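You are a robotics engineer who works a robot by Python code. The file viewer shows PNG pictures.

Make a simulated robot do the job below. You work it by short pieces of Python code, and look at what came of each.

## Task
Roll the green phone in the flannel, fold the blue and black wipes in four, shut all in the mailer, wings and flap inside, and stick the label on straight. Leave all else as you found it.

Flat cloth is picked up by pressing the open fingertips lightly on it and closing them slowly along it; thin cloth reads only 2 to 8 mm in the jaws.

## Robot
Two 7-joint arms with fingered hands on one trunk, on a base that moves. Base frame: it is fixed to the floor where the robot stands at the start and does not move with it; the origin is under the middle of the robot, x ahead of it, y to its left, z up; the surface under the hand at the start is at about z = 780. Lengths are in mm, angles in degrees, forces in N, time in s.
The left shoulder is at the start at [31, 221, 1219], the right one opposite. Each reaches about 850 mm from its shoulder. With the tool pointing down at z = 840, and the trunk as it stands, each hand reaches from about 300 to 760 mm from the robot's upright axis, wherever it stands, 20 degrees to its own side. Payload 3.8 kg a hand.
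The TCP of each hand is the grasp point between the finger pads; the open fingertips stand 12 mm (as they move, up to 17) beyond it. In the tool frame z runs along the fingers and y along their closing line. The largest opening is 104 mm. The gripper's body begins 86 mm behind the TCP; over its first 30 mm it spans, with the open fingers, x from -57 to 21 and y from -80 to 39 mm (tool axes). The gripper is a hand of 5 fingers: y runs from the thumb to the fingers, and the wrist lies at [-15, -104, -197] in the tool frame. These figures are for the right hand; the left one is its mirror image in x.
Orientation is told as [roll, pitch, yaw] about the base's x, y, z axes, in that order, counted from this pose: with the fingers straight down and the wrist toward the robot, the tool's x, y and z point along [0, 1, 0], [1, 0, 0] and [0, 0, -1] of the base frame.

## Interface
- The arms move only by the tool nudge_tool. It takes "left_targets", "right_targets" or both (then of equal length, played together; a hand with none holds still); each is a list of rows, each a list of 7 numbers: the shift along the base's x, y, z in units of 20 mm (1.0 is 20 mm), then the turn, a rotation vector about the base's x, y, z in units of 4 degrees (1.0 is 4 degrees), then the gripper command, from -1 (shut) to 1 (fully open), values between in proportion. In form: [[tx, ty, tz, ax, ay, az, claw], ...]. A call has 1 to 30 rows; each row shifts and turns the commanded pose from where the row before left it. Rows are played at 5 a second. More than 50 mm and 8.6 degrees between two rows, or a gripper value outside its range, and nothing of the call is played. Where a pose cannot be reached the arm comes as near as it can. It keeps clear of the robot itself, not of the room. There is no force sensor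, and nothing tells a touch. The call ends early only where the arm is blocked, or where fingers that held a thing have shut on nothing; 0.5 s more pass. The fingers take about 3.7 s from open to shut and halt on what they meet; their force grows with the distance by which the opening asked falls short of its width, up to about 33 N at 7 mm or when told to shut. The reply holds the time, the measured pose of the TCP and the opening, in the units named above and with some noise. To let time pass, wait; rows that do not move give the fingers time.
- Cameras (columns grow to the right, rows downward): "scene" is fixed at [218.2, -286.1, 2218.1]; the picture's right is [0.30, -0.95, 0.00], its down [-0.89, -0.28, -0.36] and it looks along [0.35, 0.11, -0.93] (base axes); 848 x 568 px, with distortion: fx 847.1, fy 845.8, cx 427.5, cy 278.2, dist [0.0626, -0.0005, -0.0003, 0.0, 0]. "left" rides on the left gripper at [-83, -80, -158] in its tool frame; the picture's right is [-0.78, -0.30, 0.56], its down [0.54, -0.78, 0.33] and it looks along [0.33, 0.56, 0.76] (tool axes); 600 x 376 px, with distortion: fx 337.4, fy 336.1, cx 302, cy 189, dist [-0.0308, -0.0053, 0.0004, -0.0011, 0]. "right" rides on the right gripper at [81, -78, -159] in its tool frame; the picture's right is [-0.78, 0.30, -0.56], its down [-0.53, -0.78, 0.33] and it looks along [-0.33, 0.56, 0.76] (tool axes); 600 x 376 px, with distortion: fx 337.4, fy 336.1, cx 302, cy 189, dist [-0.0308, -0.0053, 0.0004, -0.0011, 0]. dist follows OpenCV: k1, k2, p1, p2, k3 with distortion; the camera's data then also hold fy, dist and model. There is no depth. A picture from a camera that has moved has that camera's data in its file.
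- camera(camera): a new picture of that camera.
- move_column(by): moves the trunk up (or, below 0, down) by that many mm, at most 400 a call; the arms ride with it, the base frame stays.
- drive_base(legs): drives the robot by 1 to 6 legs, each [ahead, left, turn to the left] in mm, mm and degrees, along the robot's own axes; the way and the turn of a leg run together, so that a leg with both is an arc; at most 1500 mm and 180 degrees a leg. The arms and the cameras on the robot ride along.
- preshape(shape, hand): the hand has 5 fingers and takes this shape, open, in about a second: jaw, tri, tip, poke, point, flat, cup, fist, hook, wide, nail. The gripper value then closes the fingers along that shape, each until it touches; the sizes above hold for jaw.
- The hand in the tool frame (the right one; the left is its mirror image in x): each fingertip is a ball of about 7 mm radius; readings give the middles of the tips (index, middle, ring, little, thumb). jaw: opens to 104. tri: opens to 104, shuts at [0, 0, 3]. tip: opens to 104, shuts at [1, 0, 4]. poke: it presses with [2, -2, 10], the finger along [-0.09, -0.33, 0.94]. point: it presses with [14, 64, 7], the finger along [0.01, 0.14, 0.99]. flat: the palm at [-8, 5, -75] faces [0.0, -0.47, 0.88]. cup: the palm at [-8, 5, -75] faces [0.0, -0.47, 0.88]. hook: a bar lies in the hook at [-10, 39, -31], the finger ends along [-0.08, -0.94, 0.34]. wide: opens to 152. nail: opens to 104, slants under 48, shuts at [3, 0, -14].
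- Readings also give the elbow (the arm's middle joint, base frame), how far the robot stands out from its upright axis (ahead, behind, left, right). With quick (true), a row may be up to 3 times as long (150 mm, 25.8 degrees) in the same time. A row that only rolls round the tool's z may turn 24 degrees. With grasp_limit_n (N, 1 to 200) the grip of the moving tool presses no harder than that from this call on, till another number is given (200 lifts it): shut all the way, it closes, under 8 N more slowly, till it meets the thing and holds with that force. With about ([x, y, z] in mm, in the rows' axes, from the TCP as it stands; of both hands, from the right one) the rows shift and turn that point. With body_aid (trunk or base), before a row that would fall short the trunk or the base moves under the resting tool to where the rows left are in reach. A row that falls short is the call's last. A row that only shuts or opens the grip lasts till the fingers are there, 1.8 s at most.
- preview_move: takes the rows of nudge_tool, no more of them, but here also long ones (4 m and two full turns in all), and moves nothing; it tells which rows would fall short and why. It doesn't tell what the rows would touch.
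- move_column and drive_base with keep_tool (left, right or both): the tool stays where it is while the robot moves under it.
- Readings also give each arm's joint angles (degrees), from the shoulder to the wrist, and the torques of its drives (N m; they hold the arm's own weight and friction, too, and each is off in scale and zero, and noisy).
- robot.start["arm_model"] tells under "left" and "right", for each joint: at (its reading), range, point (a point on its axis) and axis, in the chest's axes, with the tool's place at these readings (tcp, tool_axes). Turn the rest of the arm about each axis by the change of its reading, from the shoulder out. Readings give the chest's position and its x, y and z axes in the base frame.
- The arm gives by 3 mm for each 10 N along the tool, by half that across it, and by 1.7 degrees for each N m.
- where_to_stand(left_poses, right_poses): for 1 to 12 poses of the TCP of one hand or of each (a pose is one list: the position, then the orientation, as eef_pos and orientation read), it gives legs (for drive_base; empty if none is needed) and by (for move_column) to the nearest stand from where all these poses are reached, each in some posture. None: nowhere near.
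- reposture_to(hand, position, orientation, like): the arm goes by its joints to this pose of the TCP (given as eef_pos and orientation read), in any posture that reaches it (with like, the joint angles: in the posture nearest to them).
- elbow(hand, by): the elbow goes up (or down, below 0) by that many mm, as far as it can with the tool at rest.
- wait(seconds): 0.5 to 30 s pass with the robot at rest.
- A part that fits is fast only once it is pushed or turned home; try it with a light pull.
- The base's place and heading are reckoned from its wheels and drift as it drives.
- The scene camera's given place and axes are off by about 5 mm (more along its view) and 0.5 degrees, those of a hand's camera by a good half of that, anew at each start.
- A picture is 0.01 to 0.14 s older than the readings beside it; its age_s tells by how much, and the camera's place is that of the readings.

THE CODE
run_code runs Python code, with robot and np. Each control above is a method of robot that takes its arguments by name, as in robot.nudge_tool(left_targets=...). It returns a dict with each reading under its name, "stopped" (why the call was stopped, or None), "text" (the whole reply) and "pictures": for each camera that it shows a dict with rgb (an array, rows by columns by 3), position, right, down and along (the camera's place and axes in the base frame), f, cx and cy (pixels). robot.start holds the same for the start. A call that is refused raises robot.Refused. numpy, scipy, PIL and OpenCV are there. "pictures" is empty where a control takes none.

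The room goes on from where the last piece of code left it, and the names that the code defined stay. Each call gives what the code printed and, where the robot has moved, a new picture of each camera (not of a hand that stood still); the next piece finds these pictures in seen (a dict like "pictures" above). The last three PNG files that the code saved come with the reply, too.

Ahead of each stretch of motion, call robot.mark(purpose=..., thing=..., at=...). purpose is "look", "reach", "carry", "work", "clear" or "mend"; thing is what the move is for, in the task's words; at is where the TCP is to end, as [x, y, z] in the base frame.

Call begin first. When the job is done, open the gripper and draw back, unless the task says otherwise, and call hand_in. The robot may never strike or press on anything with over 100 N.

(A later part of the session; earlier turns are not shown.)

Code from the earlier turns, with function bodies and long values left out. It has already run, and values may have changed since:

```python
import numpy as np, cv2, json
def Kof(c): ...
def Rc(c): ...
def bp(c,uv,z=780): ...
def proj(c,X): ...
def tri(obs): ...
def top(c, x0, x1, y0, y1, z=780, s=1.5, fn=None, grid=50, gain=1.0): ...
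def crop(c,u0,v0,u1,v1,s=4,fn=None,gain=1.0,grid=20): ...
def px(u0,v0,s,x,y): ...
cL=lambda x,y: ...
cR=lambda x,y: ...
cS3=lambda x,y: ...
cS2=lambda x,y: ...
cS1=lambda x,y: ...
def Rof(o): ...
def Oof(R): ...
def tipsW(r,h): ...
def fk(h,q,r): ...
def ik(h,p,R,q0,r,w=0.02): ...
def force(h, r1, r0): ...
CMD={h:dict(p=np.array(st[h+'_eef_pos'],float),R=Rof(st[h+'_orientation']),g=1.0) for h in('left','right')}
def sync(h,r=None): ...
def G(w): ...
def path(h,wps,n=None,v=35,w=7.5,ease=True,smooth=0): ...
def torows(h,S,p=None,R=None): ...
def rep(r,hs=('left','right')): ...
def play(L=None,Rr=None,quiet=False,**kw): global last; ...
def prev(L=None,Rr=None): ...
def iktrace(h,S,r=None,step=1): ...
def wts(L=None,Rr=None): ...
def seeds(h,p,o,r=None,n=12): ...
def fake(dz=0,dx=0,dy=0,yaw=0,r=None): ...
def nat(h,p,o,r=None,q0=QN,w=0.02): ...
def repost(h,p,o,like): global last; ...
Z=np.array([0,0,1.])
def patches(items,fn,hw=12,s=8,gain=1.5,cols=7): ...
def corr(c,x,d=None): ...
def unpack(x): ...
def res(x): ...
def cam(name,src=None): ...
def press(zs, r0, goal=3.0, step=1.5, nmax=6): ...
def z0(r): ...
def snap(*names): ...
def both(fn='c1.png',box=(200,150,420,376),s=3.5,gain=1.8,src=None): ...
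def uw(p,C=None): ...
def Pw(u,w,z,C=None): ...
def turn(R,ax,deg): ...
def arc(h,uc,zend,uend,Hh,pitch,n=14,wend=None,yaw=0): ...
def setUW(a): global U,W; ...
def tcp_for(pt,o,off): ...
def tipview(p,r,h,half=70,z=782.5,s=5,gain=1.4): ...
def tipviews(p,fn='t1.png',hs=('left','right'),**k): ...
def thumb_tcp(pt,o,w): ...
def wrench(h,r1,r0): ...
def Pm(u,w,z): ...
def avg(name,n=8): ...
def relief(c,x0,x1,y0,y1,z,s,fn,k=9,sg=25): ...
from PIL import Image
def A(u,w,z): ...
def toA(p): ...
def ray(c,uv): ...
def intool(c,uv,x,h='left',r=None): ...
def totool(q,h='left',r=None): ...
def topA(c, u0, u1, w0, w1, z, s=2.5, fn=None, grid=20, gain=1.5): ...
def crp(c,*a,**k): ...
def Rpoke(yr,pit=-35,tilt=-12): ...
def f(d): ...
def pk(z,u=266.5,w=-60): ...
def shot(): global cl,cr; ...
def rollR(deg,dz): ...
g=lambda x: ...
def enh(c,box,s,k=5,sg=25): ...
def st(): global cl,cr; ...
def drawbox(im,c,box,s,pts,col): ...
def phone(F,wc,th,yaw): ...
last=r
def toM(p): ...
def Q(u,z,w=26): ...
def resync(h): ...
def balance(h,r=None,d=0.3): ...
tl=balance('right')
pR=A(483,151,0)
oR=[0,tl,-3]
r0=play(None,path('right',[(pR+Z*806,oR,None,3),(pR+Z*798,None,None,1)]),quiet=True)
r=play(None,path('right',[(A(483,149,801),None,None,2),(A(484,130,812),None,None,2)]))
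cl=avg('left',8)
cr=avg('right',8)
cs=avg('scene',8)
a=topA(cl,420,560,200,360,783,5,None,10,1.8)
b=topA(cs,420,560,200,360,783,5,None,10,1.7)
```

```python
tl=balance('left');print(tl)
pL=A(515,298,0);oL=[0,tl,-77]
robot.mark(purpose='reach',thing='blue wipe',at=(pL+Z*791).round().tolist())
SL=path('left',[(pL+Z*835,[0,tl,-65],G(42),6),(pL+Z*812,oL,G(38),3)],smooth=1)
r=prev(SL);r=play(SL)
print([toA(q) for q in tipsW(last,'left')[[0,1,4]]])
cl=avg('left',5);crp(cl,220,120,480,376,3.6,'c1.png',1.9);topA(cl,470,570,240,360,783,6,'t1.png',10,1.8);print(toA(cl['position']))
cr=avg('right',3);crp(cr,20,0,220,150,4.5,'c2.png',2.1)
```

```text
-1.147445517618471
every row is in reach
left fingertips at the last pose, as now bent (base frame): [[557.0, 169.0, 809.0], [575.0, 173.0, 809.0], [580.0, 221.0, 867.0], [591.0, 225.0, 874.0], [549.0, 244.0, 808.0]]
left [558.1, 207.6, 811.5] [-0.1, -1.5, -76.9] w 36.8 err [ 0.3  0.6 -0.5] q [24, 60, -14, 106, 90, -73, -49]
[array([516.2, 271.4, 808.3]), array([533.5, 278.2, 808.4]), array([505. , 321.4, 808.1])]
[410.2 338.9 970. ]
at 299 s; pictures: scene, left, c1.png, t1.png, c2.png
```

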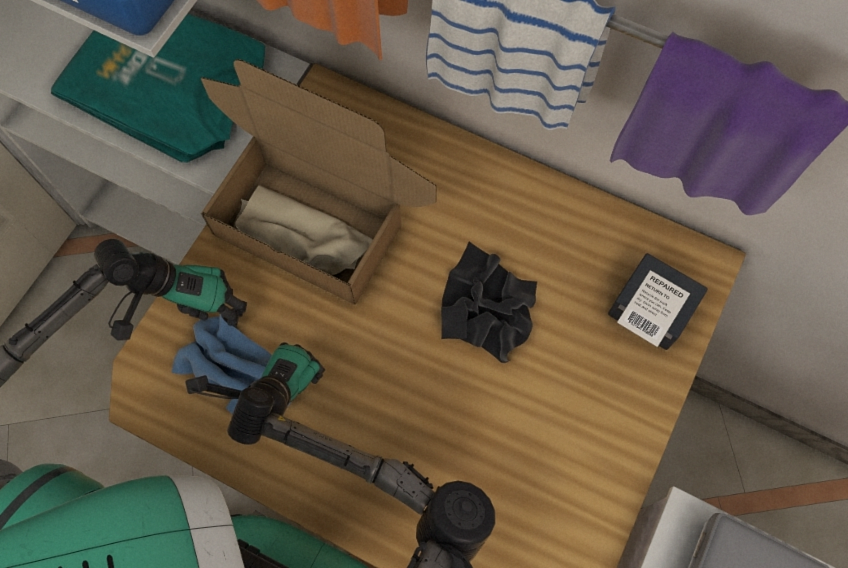

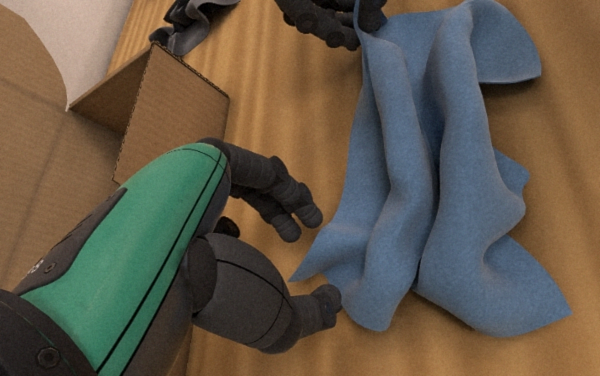

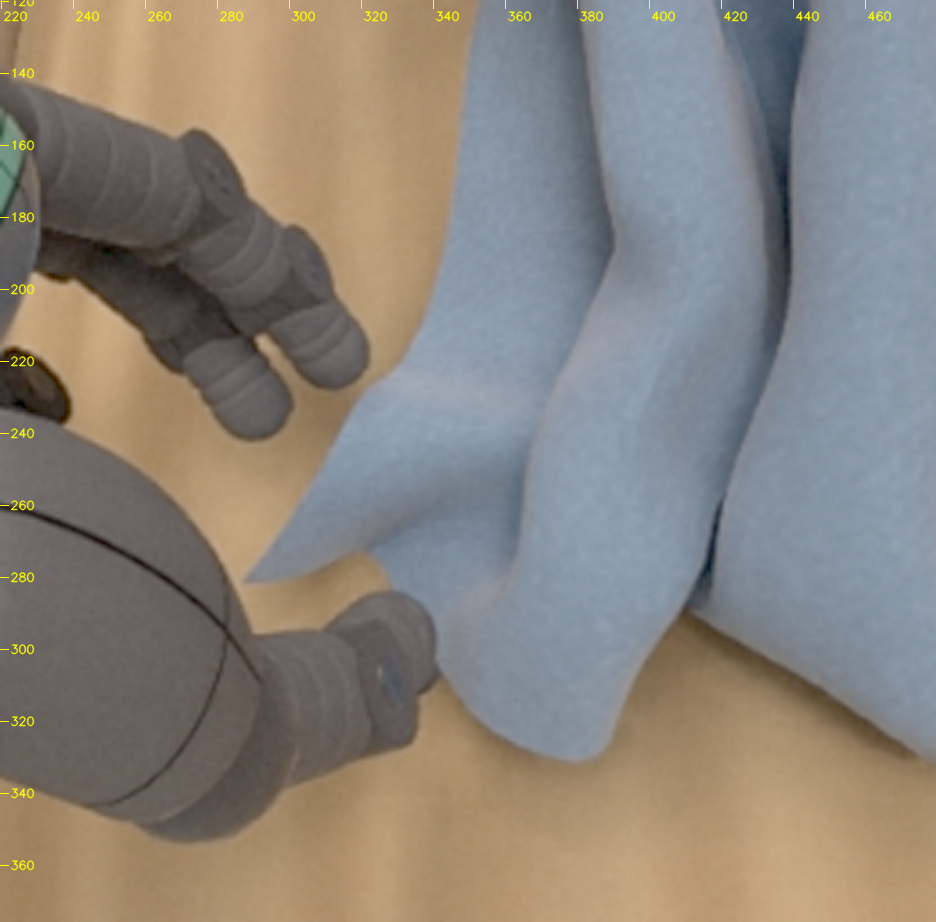

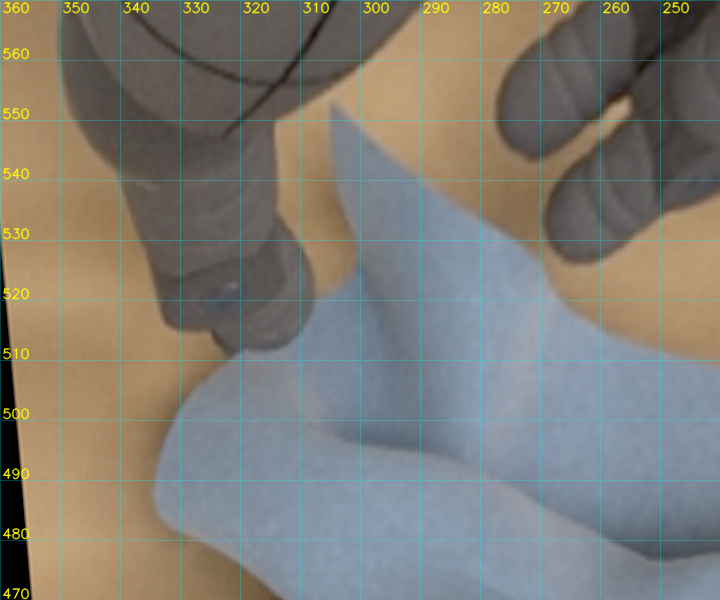

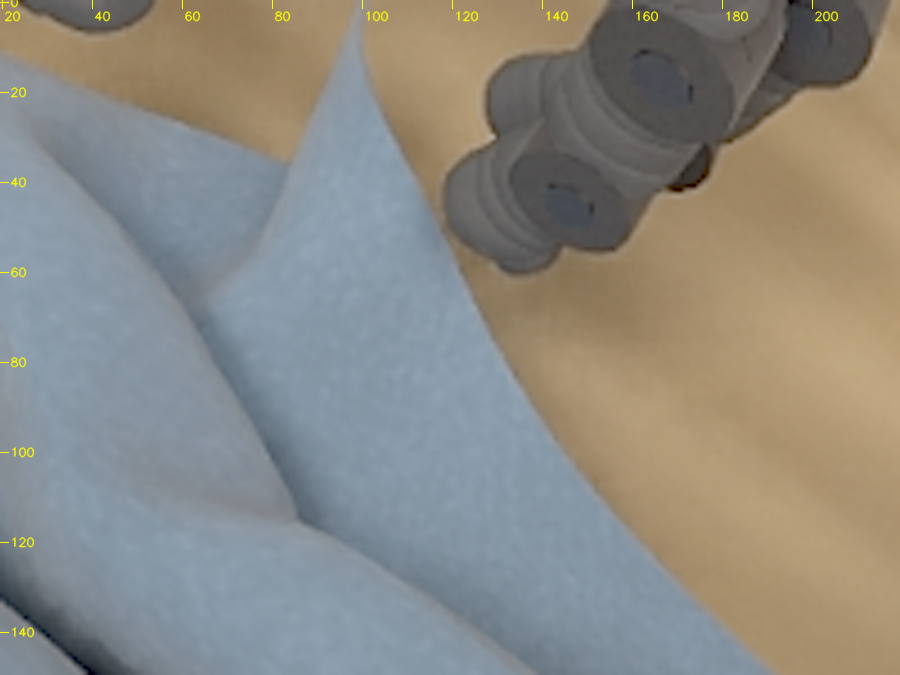

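```python
pL=A(512,291.5,0)
r0=play(path('left',[(pL+Z*806,None,G(44),2),(pL+Z*798,None,None,1)]),quiet=True);r0['left_z0']=798
r=press({'left':790.5},r0,goal=4,step=1.5,nmax=3);print([toA(q) for q in tipsW(last,'left')[[0,1,4]]])
a=avg('left',2)
r=play(path('left',[(None,None,G(20),6),(CMD['left']['p']+[0,0,-.7],None,G(4),4),(None,None,-1,1)]),grasp_limit_n=14);b=avg('left',2)
print(last['left_fingertips'],force('left',r,r0))
Image.fromarray(np.hstack([crp(x,230,150,430,350,3,None,1.9) for x in(a,b)])).save('c1.png')
cr=avg('right',3);crp(cr,20,0,220,150,4.5,'c2.png',2.1)
```

```text
left 790.5 e 0.2 F [ 2.  -1.4 -0.9]
left 789.0 e 0.9 F [ 1.2 -0.6  0.5]
left 787.5 e 2.2 F [-1.3  1.3  7.4]
[array([514.3, 261.1, 786.2]), array([531. , 267.8, 785.9]), array([500.3, 318.6, 786.1])]
left [553.6, 201.3, 787.5] [-0.1, -1.5, -76.8] w 10.1 err [-0.2  0.2  0.7] q [22, 58, -15, 106, 88, -71, -50]
[[-8.2, 11.0, 3.1], [8.3, 8.6, 2.6], [25.5, -4.8, -65.4], [37.2, -5.8, -70.6], [-3.0, -3.3, -0.5]] [ 1.20121557 -1.40963582  0.88441261]
at 305 s; pictures: scene, left, c1.png, c2.png
```

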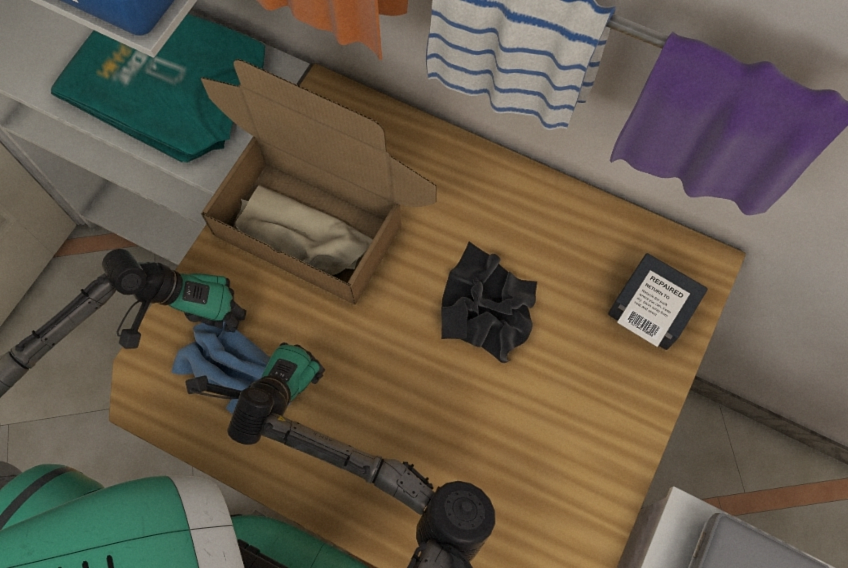

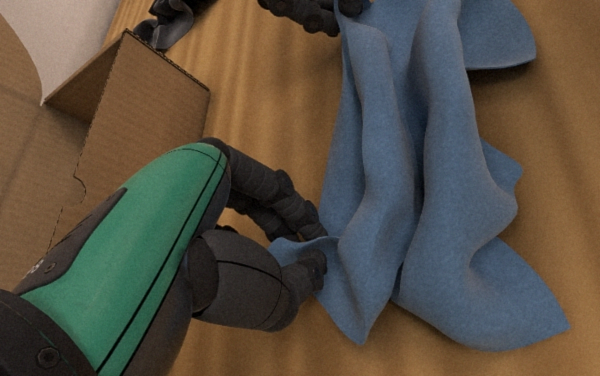

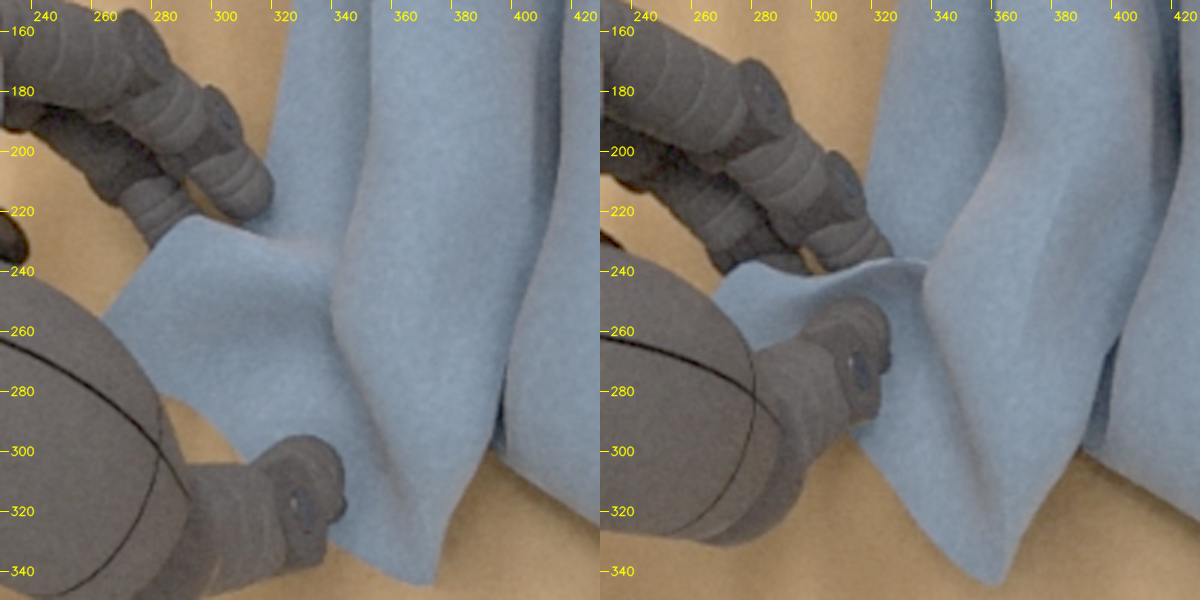

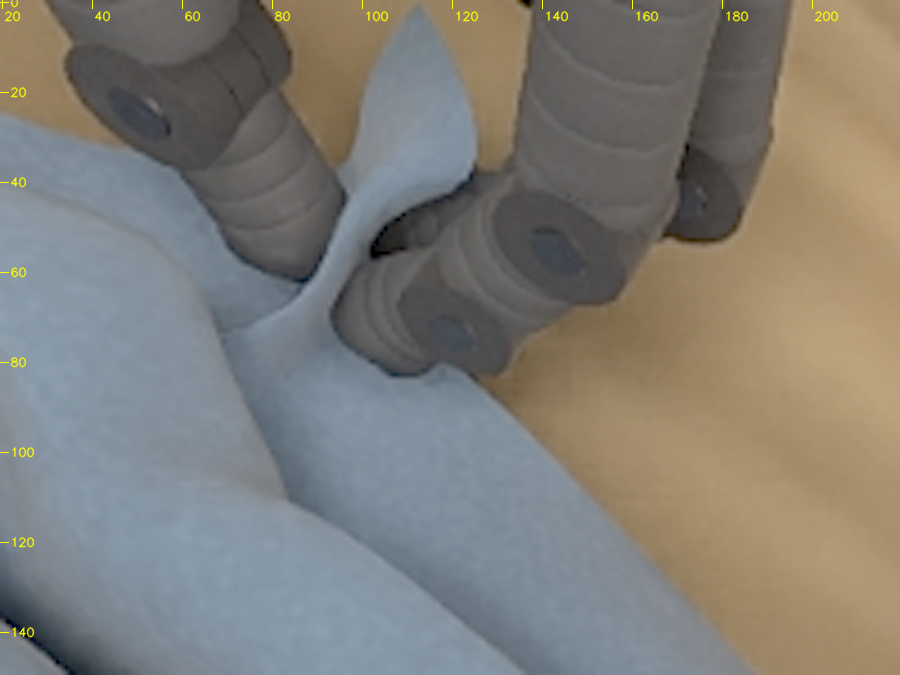

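```python
robot.mark(purpose='work',thing='blue wipe',at=A(425,85,1015).round().tolist())
SL=path('left',[(A(510,289,812),None,None,2),(A(490,250,900),[0,0,-72],None,4),(A(450,150,990),[0,0,-66],None,5),(A(425,85,1015),[0,0,-62],None,4)],smooth=2)
SR=path('right',[(A(484,130,822),None,None,2),(A(470,92,885),[0,0,0],None,4),(A(440,-6,960),[0,0,4],None,5),(A(420,-70,982),[0,0,8],None,4)],smooth=2)
print([round(np.linalg.norm(a[0]-b[0])) for a,b in zip(SL,SR)])
iktrace('left',SL,step=5);iktrace('right',SR,step=5)
r=prev(SL,SR)
if 'every row' in r['text']:
    r=play(SL,SR)
    cl=avg('left',3);cr=avg('right',3);cs=avg('scene',3)
    crp(cl,150,0,600,376,2.2,'c1.png',1.9);crp(cr,0,0,450,376,2.2,'c2.png',2.1)
```

```text
[164, 162, 161, 160, 160, 160, 160, 159, 159, 159, 159, 159, 159, 159, 159]
0 [552. 200. 800.] [  0.  -1. -77.] [ 23.  59. -14. 107.  89. -72. -48.] 0.0 0.0 elbow [249. 455. 962.]
5 [523. 160. 898.] [  0.   0. -72.] [ 31.  62. -13. 121.  88. -78. -26.] 0.0 0.0 elbow [266. 462. 987.]
10 [470.  73. 986.] [  0.   0. -66.] [ 53.  52. -23. 133.  82. -90.   5.] 0.0 0.0 elbow [332. 417. 988.]
14 [ 433.   12. 1015.] [  0.   0. -62.] [ 66.  40. -34. 136.  75. -98.  24.] 0.0 0.0 elbow [383. 360. 997.]
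0 [499.  46. 818.] [-0. -1. -3.] [ 74.  12. -85. 109.  26. -95.  84.] 0.0 0.0 elbow [ 335. -287.  981.]
5 [477.   8. 885.] [0. 0. 0.] [  78.   19.  -77.  121.   36. -101.   79.] 0.0 0.0 elbow [ 333. -325. 1005.]
10 [433. -79. 956.] [0. 0. 4.] [  80.   37.  -63.  139.   51. -104.   72.] 0.0 0.0 elbow [ 292. -405. 1033.]
14 [ 402. -140.  982.] [0. 0. 8.] [100.  56. -71. 141.  72. -89.  66.] 19.7 2.8 elbow [ 230. -469. 1116.]
right hand would fall short: row 14, 15 (row 14: joint 4 at its end (1 is at the shoulder); short by 10.0 mm and 1.0 degrees; the last pose is in reach with the trunk moved by -100.0 mm; with body_aid the robot looks for a place from which the rows are in reach)
left fingertips at the last pose, as now bent (base frame): [[431.0, -1.0, 1012.0], [445.0, 8.0, 1012.0], [453.0, 28.0, 1080.0], [463.0, 35.0, 1085.0], [430.0, 14.0, 1015.0]]
right fingertips at the last pose, as now bent (base frame): [[411.0, -132.0, 978.0], [413.0, -149.0, 979.0], [411.0, -167.0, 981.0], [415.0, -181.0, 994.0], [398.0, -138.0, 982.0]]
at 305 s; pictures: scene
```

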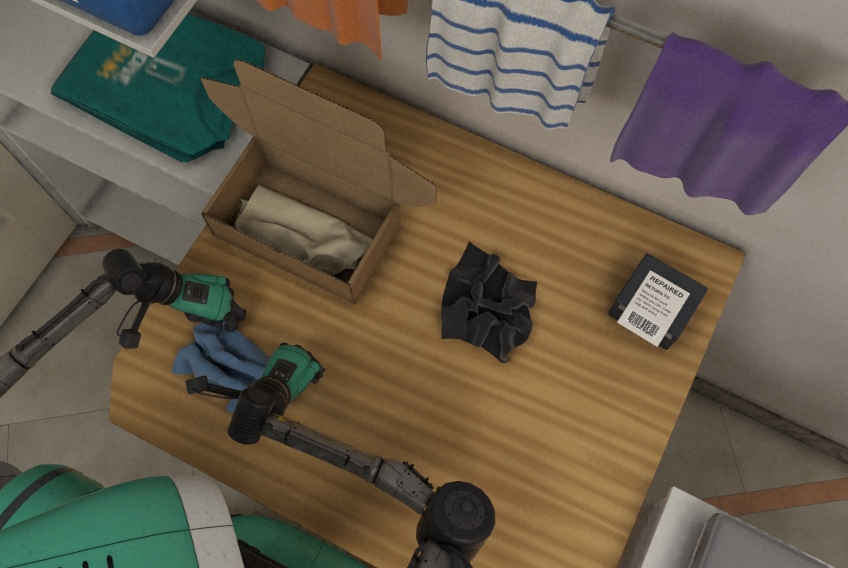

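```python
SL=path('left',[(A(510,289,812),None,None,2),(A(495,250,900),[0,0,-72],None,4),(A(465,150,990),[0,0,-66],None,5),(A(445,62,1015),[0,0,-62],None,4)],smooth=2)
SR=path('right',[(A(484,130,822),None,None,2),(A(476,92,885),[0,5,0],None,4),(A(456,-6,960),[0,13,6],None,5),(A(442,-93,982),[0,18,12],None,4)],smooth=2)
print([round(np.linalg.norm(a[0]-b[0])) for a,b in zip(SL,SR)])
iktrace('right',SR,step=5)
r=prev(SL,SR)
if 'every row' in r['text']:
    r=play(SL,SR)
    cl=avg('left',3);cr=avg('right',3);cs=avg('scene',3)
    crp(cl,150,0,600,376,2.2,'c1.png',1.9);crp(cr,0,0,450,376,2.2,'c2.png',2.1)
```

```text
[164, 162, 161, 160, 160, 160, 159, 159, 159, 159, 159, 159, 159, 159, 159]
0 [499.  46. 818.] [-0. -1. -3.] [ 74.  12. -85. 109.  26. -95.  84.] 0.0 0.0 elbow [ 335. -287.  981.]
5 [483.   7. 885.] [0. 5. 0.] [  78.   18.  -74.  117.   41. -101.   76.] 0.0 0.0 elbow [ 335. -320. 1006.]
10 [449. -84. 956.] [ 0. 13.  6.] [  80.   33.  -59.  126.   63. -106.   64.] 0.0 0.0 elbow [ 305. -390. 1033.]
14 [ 420. -166.  982.] [ 0. 18. 12.] [  78.   48.  -48.  130.   77. -107.   50.] 0.0 0.0 elbow [ 251. -446. 1046.]
every row is in reach
left fingertips at the last pose, as now bent (base frame): [[447.0, -27.0, 1012.0], [461.0, -17.0, 1012.0], [469.0, 3.0, 1080.0], [479.0, 9.0, 1085.0], [446.0, -12.0, 1015.0]]
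right fingertips at the last pose, as now bent (base frame): [[427.0, -159.0, 975.0], [430.0, -175.0, 976.0], [430.0, -193.0, 980.0], [439.0, -206.0, 991.0], [416.0, -165.0, 983.0]]
left [448.9, -13.0, 1014.7] [-0.1, -0.2, -62.1] w 6.8 err [-0.2  0.9 -0.3] q [69, 35, -38, 131, 71, -97, 23]
right [420.0, -165.7, 981.6] [0.0, 18.1, 11.9] w 6.8 err [-0.   0.4 -0.4] q [86, 52, -57, 130, 81, -101, 51]
at 311 s; pictures: scene, right, left, c1.png, c2.png
```

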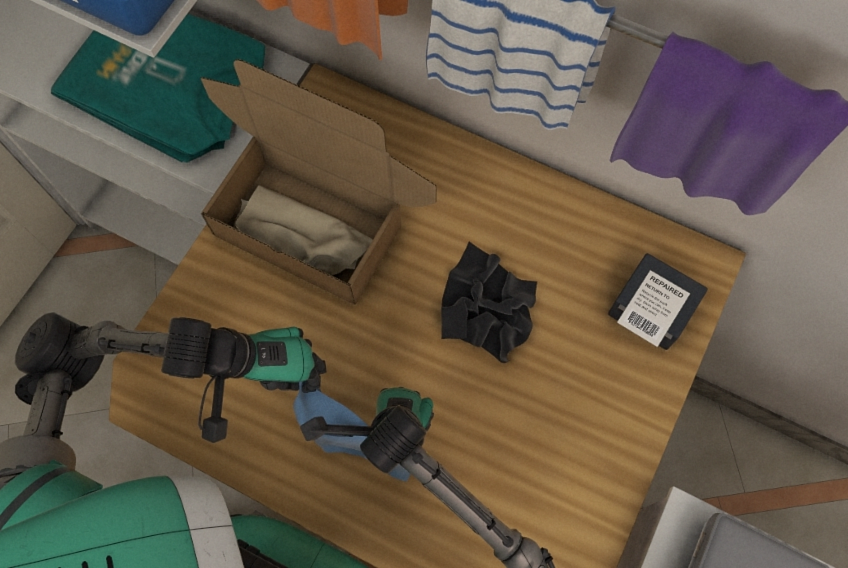

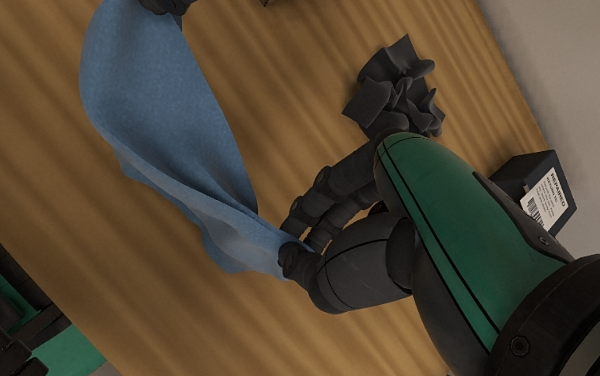

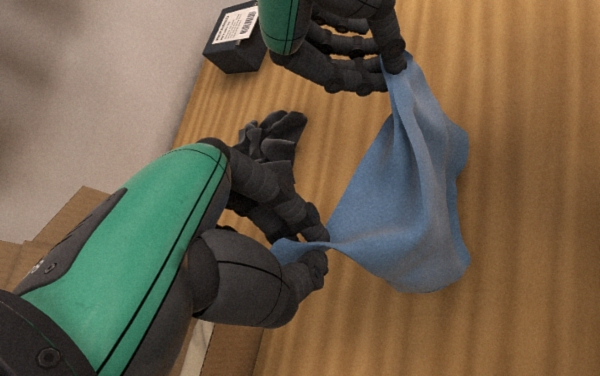

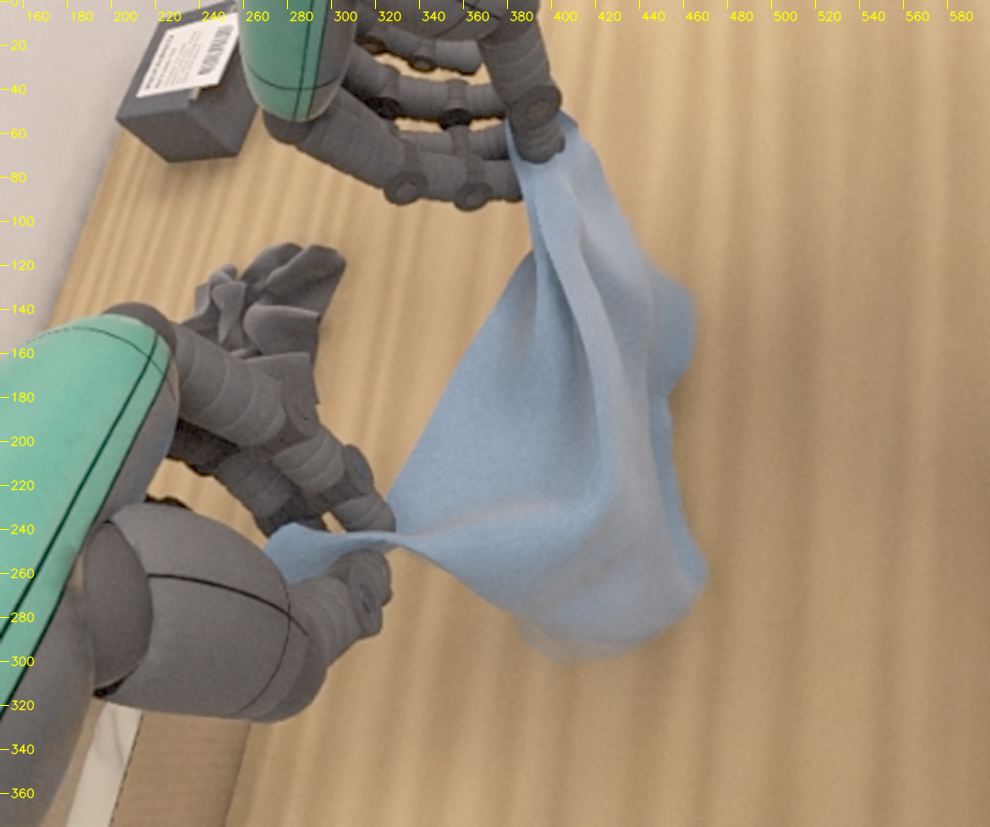

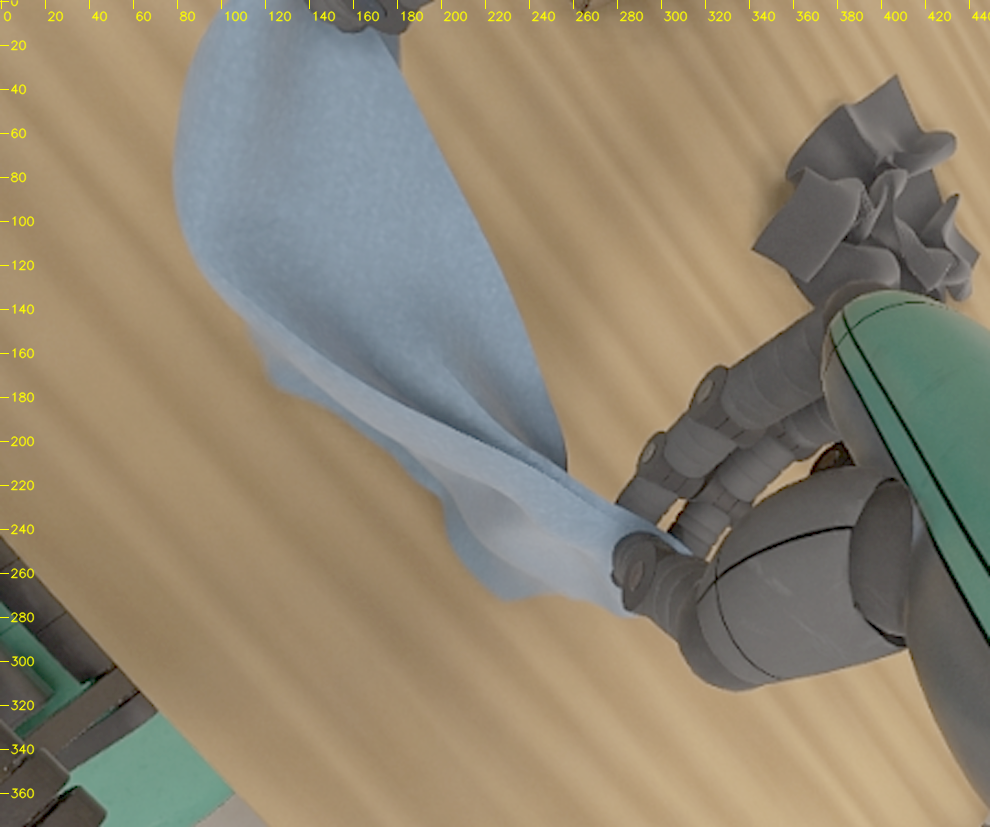

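```python
cs=avg('scene',6)
for nm,p,q in [('right bulge',(465,145),(226,271)),('right notch',(445,118),(252,269)),('mid notch',(451,182),(200,222)),('left low',(470,262),(122,175))]:
    t=tri([(cl,p),(cr,q)]);print(nm,toA(t[0]),t[1])
crp(cs,270,360,450,500,5.5,'c1.png',1.6)
print(toA(cl['position']),toA(cr['position']))
```

```text
right bulge [ 426.4 -130.4  768.4] [3.6, 3.6]
right notch [ 438.6 -130.9  832.5] [0.4, 0.4]
mid notch [430.  -65.1 805.4] [0.0, 0.0]
left low [401.6  17.  794.2] [1.2, 1.2]
[ 334.8   71.7 1174.9] [ 387.8  -27.  1162. ]
at 311 s; pictures: c1.png
```

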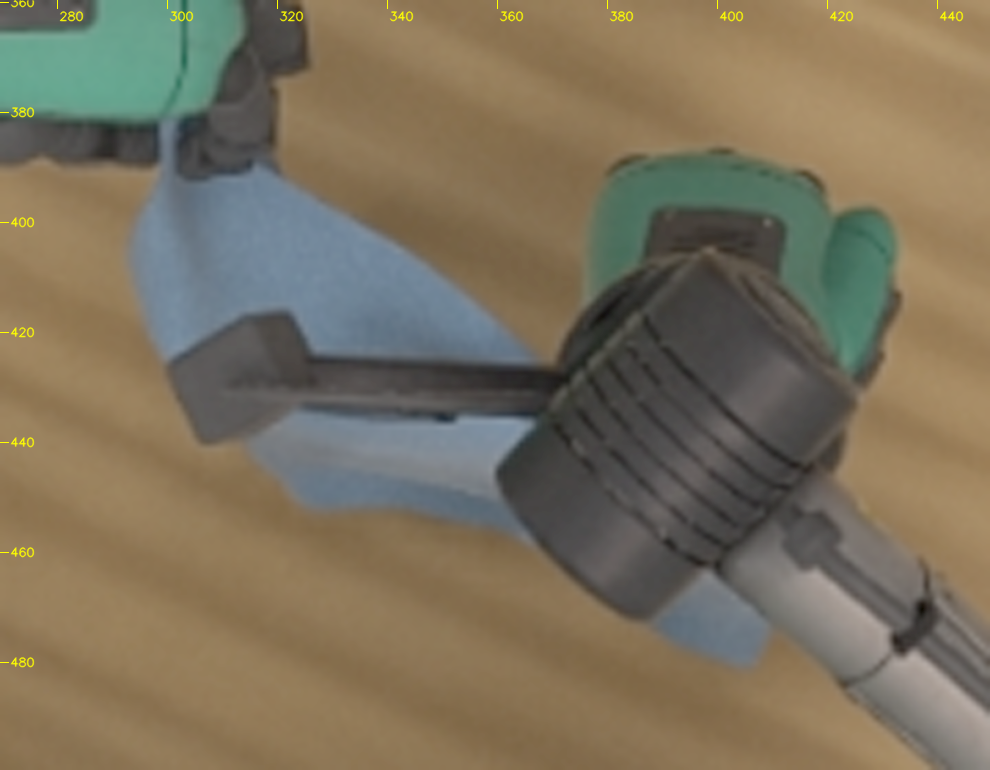

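```python
for nm,o in [('right bulge',[(cl,(465,145)),(cr,(226,271)),(cs,(407,480))]),('left low',[(cl,(470,262)),(cr,(122,175)),(cs,(324,452))]),('left belly',[(cl,(420,300)),(cs,(293,405))])]:
    t=tri(o);print(nm,toA(t[0]),t[1])
Image.fromarray(np.hstack([crp(avg('left',8),370,90,490,320,4,None,1.9),crp(avg('right',8),70,90,300,320,4,None,2.1)])).save('c1.png')
```

```text
right bulge [ 423.9 -123.8  784.6] [3.6, 4.5, 1.1]
left low [400.6  17.8 800. ] [1.2, 2.0, 1.5]
left belly [422.7  73.2 904.5] [9.9, 9.9]
at 311 s; pictures: c1.png
```

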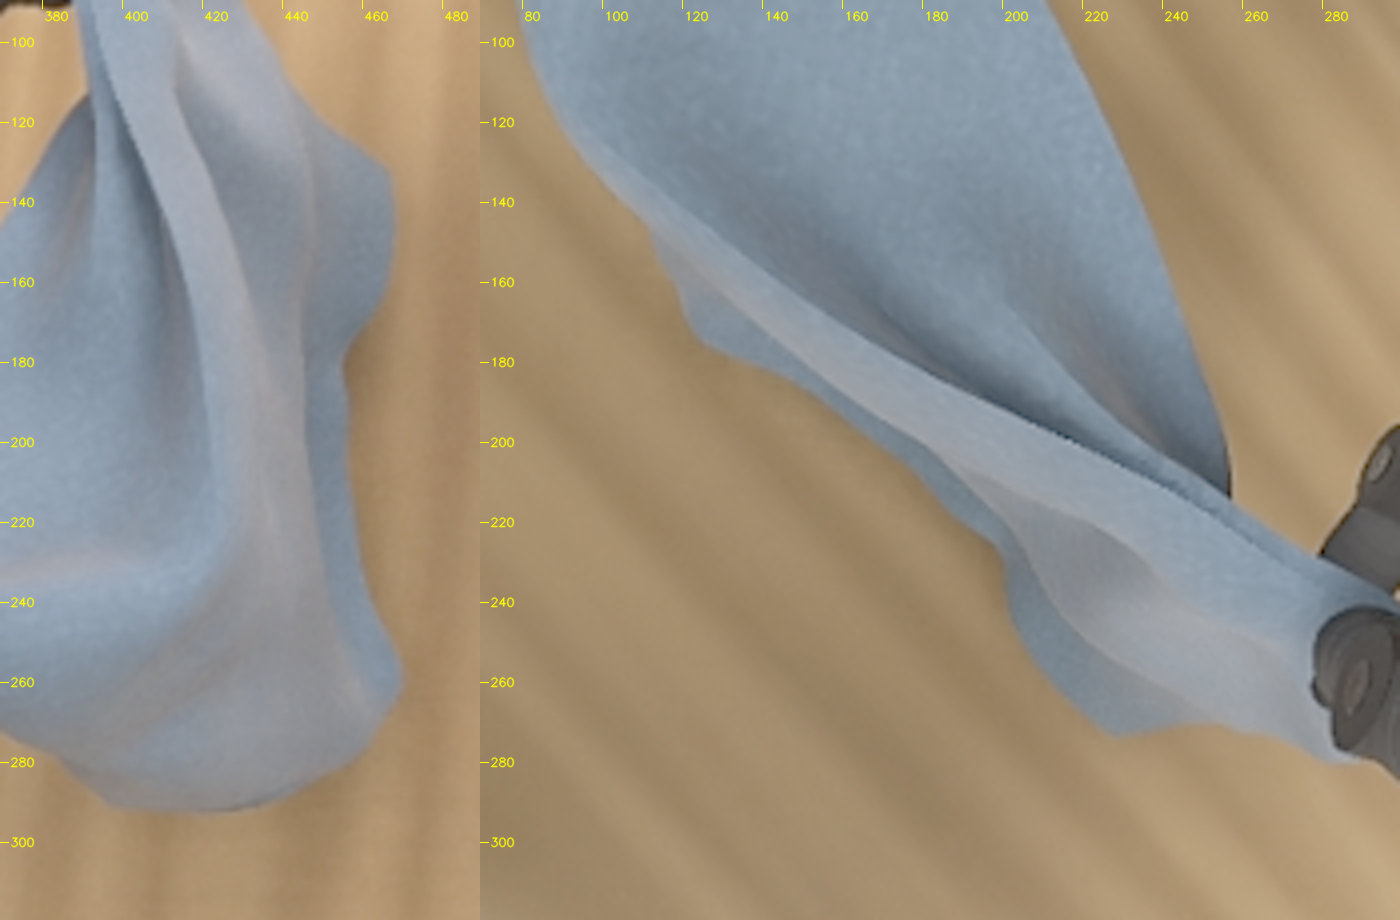

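```python
SL=path('left',[(A(408,58,1012),None,None,3),(A(412,53,975),None,None,2),(A(455,48,915),[0,0,-66],None,3),(A(530,43,850),[0,0,-72],None,4),(A(585,40,812),[0,-1,-77],None,3),(A(598,40,803),None,None,2)],smooth=2)
SR=path('right',[(A(407,-98,982),[0,24,18],None,3),(A(408,-103,945),[0,20,15],None,2),(A(438,-109,893),[0,13,10],None,3),(A(497,-111,840),[0,6,3],None,4),(A(544,-112,810),[0,0,-2],None,3),(A(556,-112,803),[0,-1,-3],None,2)],smooth=2)
print([round(np.linalg.norm(a[0]-b[0])) for a,b in zip(SL,SR)])
r=prev(SL,SR)
if 'every row' in r['text']:
    r=play(SL,SR)
    cl=avg('left',3);cr=avg('right',3);cs=avg('scene',5)
    topA(cs,340,680,-190,150,783,2.8,'t1.png',20,1.6)
```

```text
[159, 159, 159, 159, 159, 159, 159, 159, 159, 158, 158, 158, 158, 157, 157, 158, 158]
every row is in reach
left fingertips at the last pose, as now bent (base frame): [[591.0, -74.0, 799.0], [608.0, -67.0, 800.0], [619.0, -50.0, 868.0], [630.0, -46.0, 873.0], [593.0, -59.0, 803.0]]
right fingertips at the last pose, as now bent (base frame): [[540.0, -199.0, 799.0], [537.0, -215.0, 800.0], [533.0, -232.0, 802.0], [534.0, -247.0, 815.0], [525.0, -202.0, 803.0]]
left [596.1, -61.6, 802.9] [-0.2, -1.0, -76.8] w 6.8 err [-0.1 -0.3 -0.1] q [58, 26, -51, 89, 66, -68, -24]
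right [528.8, -203.7, 803.0] [0.0, -1.0, -2.7] w 6.8 err [-0.4  0.4  0. ] q [64, 55, -70, 121, 34, -71, 62]
at 315 s; pictures: scene, right, left, t1.png
```

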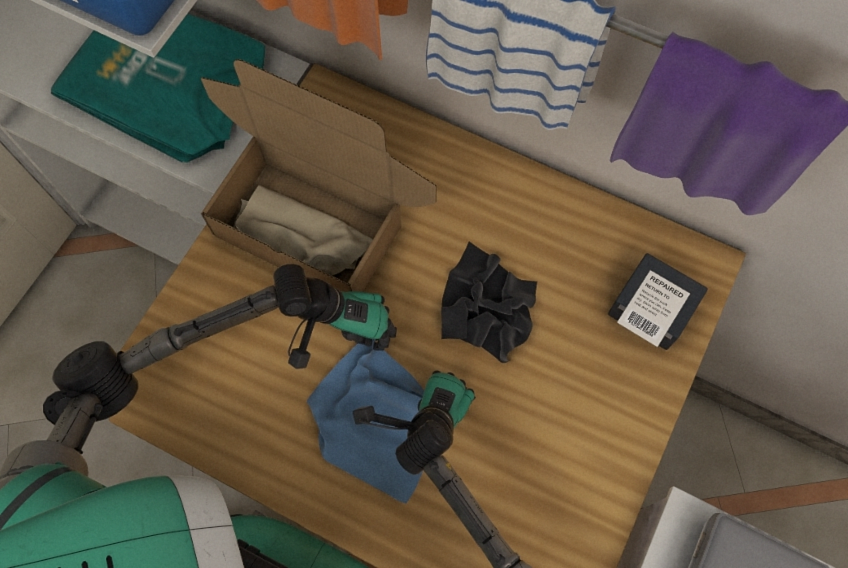

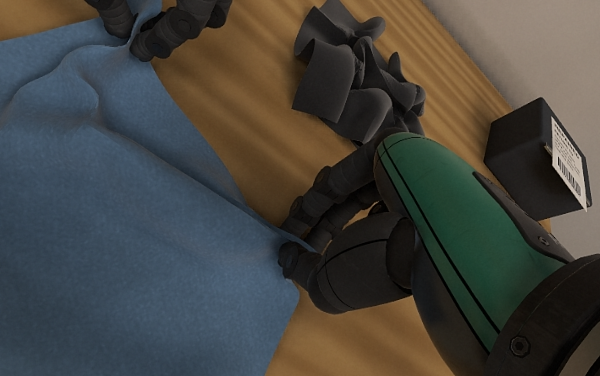

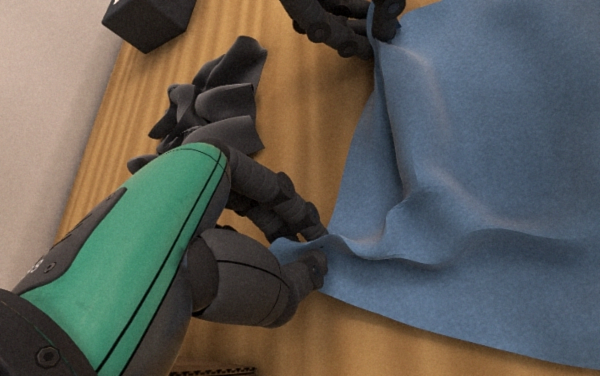

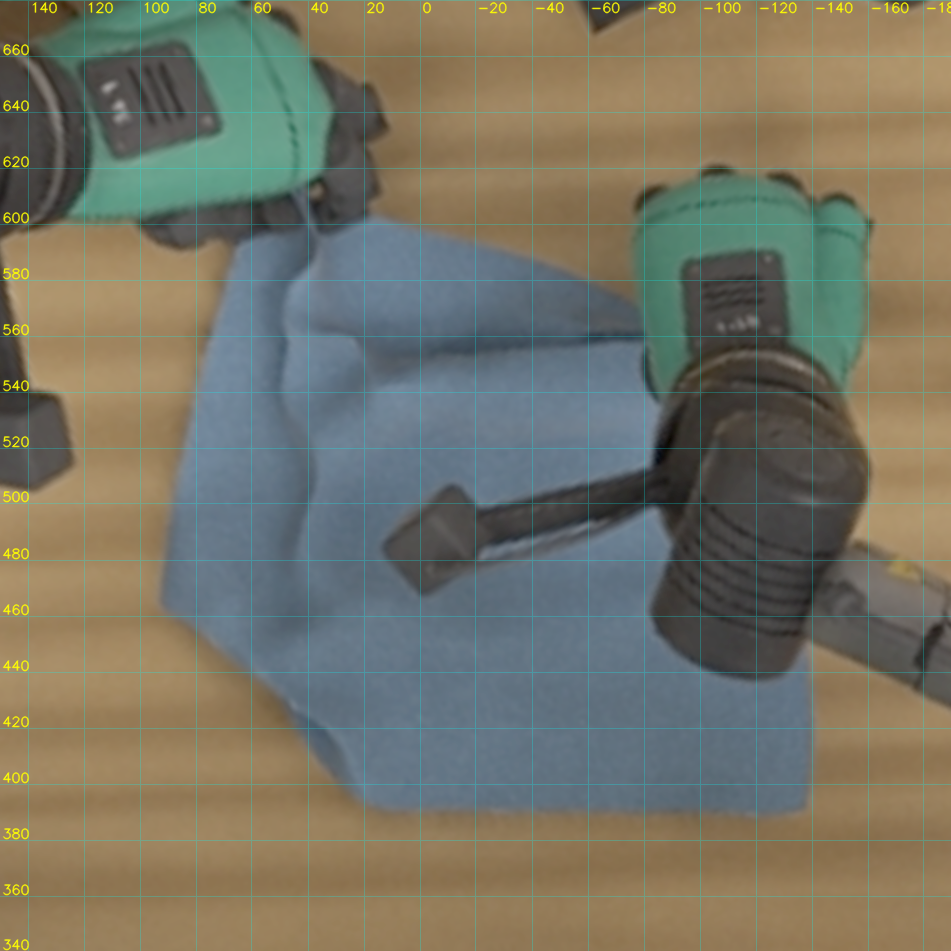

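```python
robot.mark(purpose='mend',thing='blue wipe',at=A(385,130,1050).round().tolist())
SL=path('left',[(A(560,50,880),[0,0,-72],None,3),(A(480,85,985),[0,0,-62],None,4),(A(420,115,1050),[0,0,-52],None,3),(A(392,130,1055),[0,0,-48],None,2)],smooth=2)
SR=path('right',[(A(528,-102,868),[0,6,3],None,3),(A(466,-68,957),[0,15,10],None,4),(A(416,-39,1017),[0,23,18],None,3),(A(392,-24,1021),[0,26,22],None,2)],smooth=2)
print([round(np.linalg.norm(a[0]-b[0])) for a,b in zip(SL,SR)])
iktrace('left',SL,step=5);iktrace('right',SR,step=5)
r=prev(SL,SR)
if 'every row' in r['text']:
    r=play(SL,SR)
    cl=avg('left',3);cr=avg('right',3);cs=avg('scene',3)
    crp(cl,150,0,600,376,2.2,'c1.png',1.9);crp(cr,0,0,450,376,2.2,'c2.png',2.1)
```

```text
[157, 156, 156, 156, 156, 156, 156, 157, 157, 157, 158, 158]
0 [584. -56. 829.] [ -0.  -1. -75.] [ 59.  28. -50.  95.  66. -71. -19.] 0.0 0.0 elbow [378. 306. 946.]
5 [506.  -9. 958.] [  0.   0. -64.] [ 63.  38. -41. 122.  68. -87.   9.] 0.0 0.0 elbow [378. 354. 981.]
10 [ 421.   52. 1051.] [  0.   0. -50.] [  71.   45.  -28.  140.   80. -103.   36.] 0.0 0.0 elbow [ 379.  384. 1026.]
11 [ 408.   62. 1055.] [  0.   0. -48.] [  74.   48.  -29.  141.   85. -103.   40.] 6.4 0.9 elbow [ 376.  397. 1044.]
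0 [ 521. -199.  825.] [-0.  1. -1.] [ 66.  55. -68. 123.  40. -74.  59.] 0.0 0.0 elbow [ 206. -462. 1013.]
5 [ 462. -156.  935.] [-0. 13.  8.] [ 79.  50. -61. 127.  67. -94.  53.] 0.0 0.0 elbow [ 247. -449. 1049.]
10 [ 393.  -99. 1018.] [-0. 24. 20.] [  91.   35.  -57.  124.   88. -111.   56.] 0.0 0.0 elbow [ 309. -398. 1086.]
11 [ 382.  -90. 1021.] [ 0. 26. 22.] [  92.   32.  -57.  124.   90. -112.   57.] 0.0 0.0 elbow [ 316. -389. 1089.]
every row is in reach
left fingertips at the last pose, as now bent (base frame): [[410.0, 48.0, 1051.0], [421.0, 63.0, 1052.0], [424.0, 82.0, 1120.0], [431.0, 91.0, 1125.0], [405.0, 64.0, 1055.0]]
right fingertips at the last pose, as now bent (base frame): [[387.0, -81.0, 1013.0], [392.0, -98.0, 1015.0], [397.0, -114.0, 1018.0], [409.0, -125.0, 1029.0], [378.0, -89.0, 1023.0]]
left [407.7, 62.7, 1055.2] [0.2, -0.3, -47.9] w 6.8 err [-0.6  0.6  0.2] q [74, 50, -29, 143, 85, -101, 40]
right [382.4, -89.3, 1020.1] [-0.1, 25.9, 21.7] w 6.7 err [ 0.   0.4 -0.9] q [104, 37, -69, 124, 96, -102, 56]
at 320 s; pictures: scene, right, left, c1.png, c2.png
```

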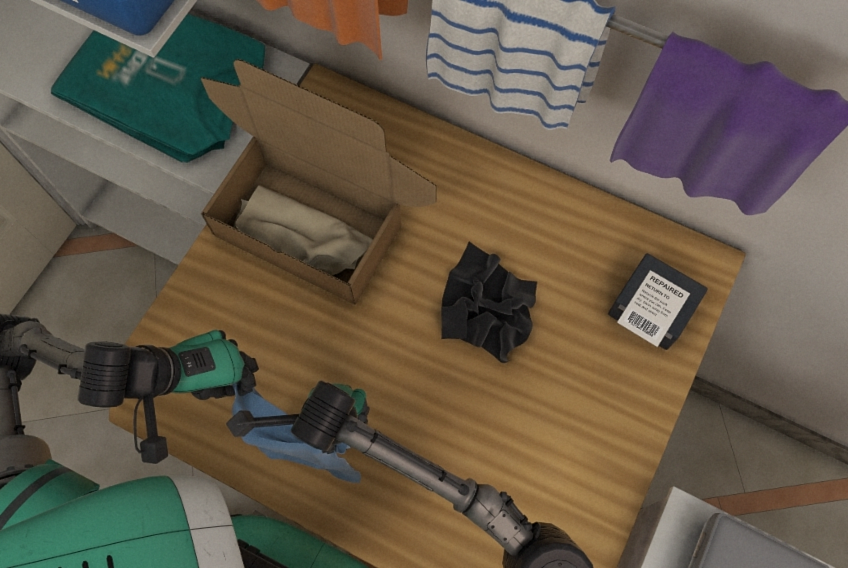

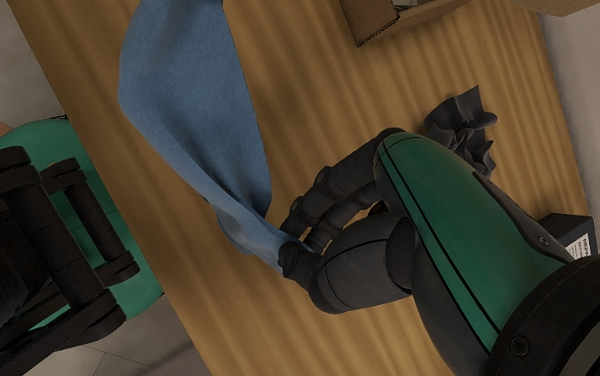

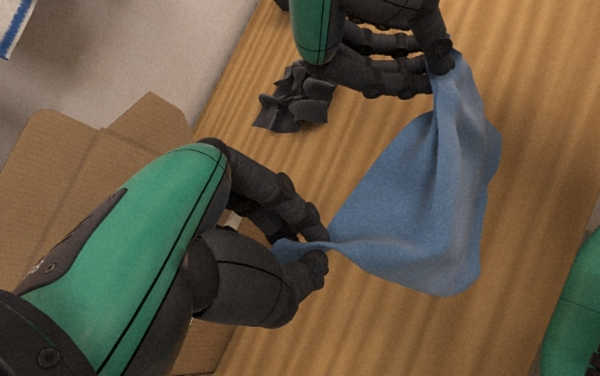

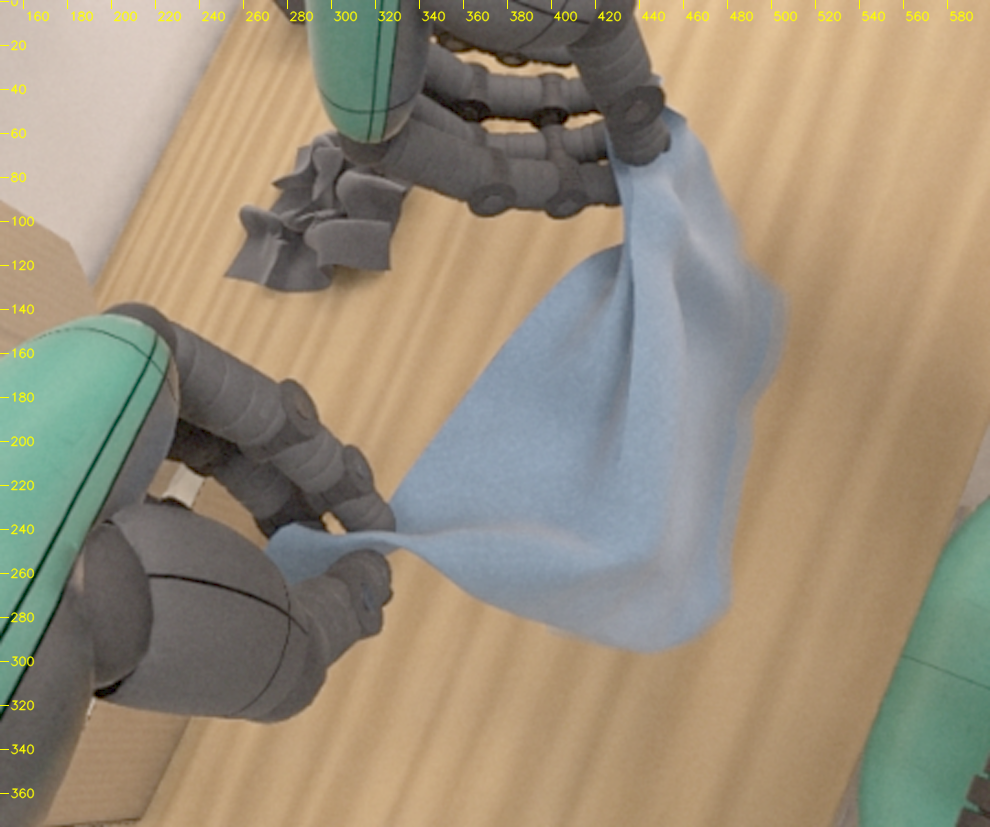

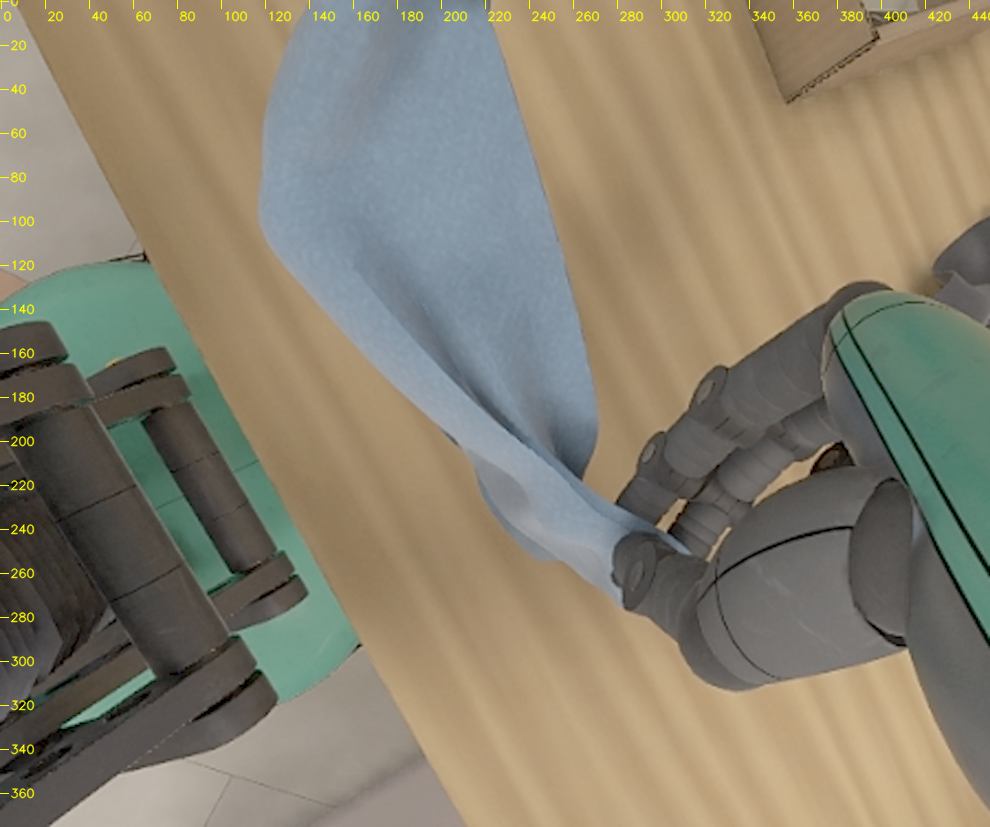

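```python
robot.mark(purpose='work',thing='blue wipe',at=A(600,40,803).round().tolist())
SL=path('left',[(A(397,122,1012),[0,0,-50],None,3),(A(412,62,1000),[0,0,-54],None,4),(A(470,46,972),[0,0,-60],None,3),(A(540,41,908),[0,0,-68],None,4),(A(585,40,842),[0,0,-74],None,3),(A(600,40,803),[0,-1,-77],None,3)],smooth=2)
SR=path('right',[(A(396,-32,980),[0,24,20],None,3),(A(407,-93,970),[0,23,18],None,4),(A(455,-109,945),[0,16,12],None,3),(A(510,-112,888),[0,8,5],None,4),(A(546,-112,832),[0,2,0],None,3),(A(558,-112,803),[0,-1,-3],None,3)],smooth=2)
print([round(np.linalg.norm(a[0]-b[0])) for a,b in zip(SL,SR)])
r=prev(SL,SR)
if 'every row' in r['text']:
    r=play(SL,SR)
    cl=avg('left',3);cr=avg('right',3);cs=avg('scene',5)
    topA(cs,340,680,-190,150,783,2.8,'t1.png',20,1.6)
```

```text
[158, 157, 157, 157, 158, 158, 158, 158, 158, 158, 158, 157, 157, 157, 157, 157, 157, 157, 157, 158]
left hand would fall short: row 2 (row 2: joint 4 at its end (1 is at the shoulder); short by 14.0 mm and 1.0 degrees; another posture of the arm reaches the last pose; with body_aid the robot looks for a place from which the rows are in reach)
left fingertips at the last pose, as now bent (base frame): [[593.0, -74.0, 799.0], [610.0, -67.0, 800.0], [621.0, -51.0, 868.0], [632.0, -46.0, 873.0], [595.0, -59.0, 803.0]]
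right fingertips at the last pose, as now bent (base frame): [[541.0, -199.0, 799.0], [539.0, -216.0, 800.0], [535.0, -232.0, 802.0], [536.0, -248.0, 815.0], [527.0, -202.0, 803.0]]
at 320 s; pictures: scene
```

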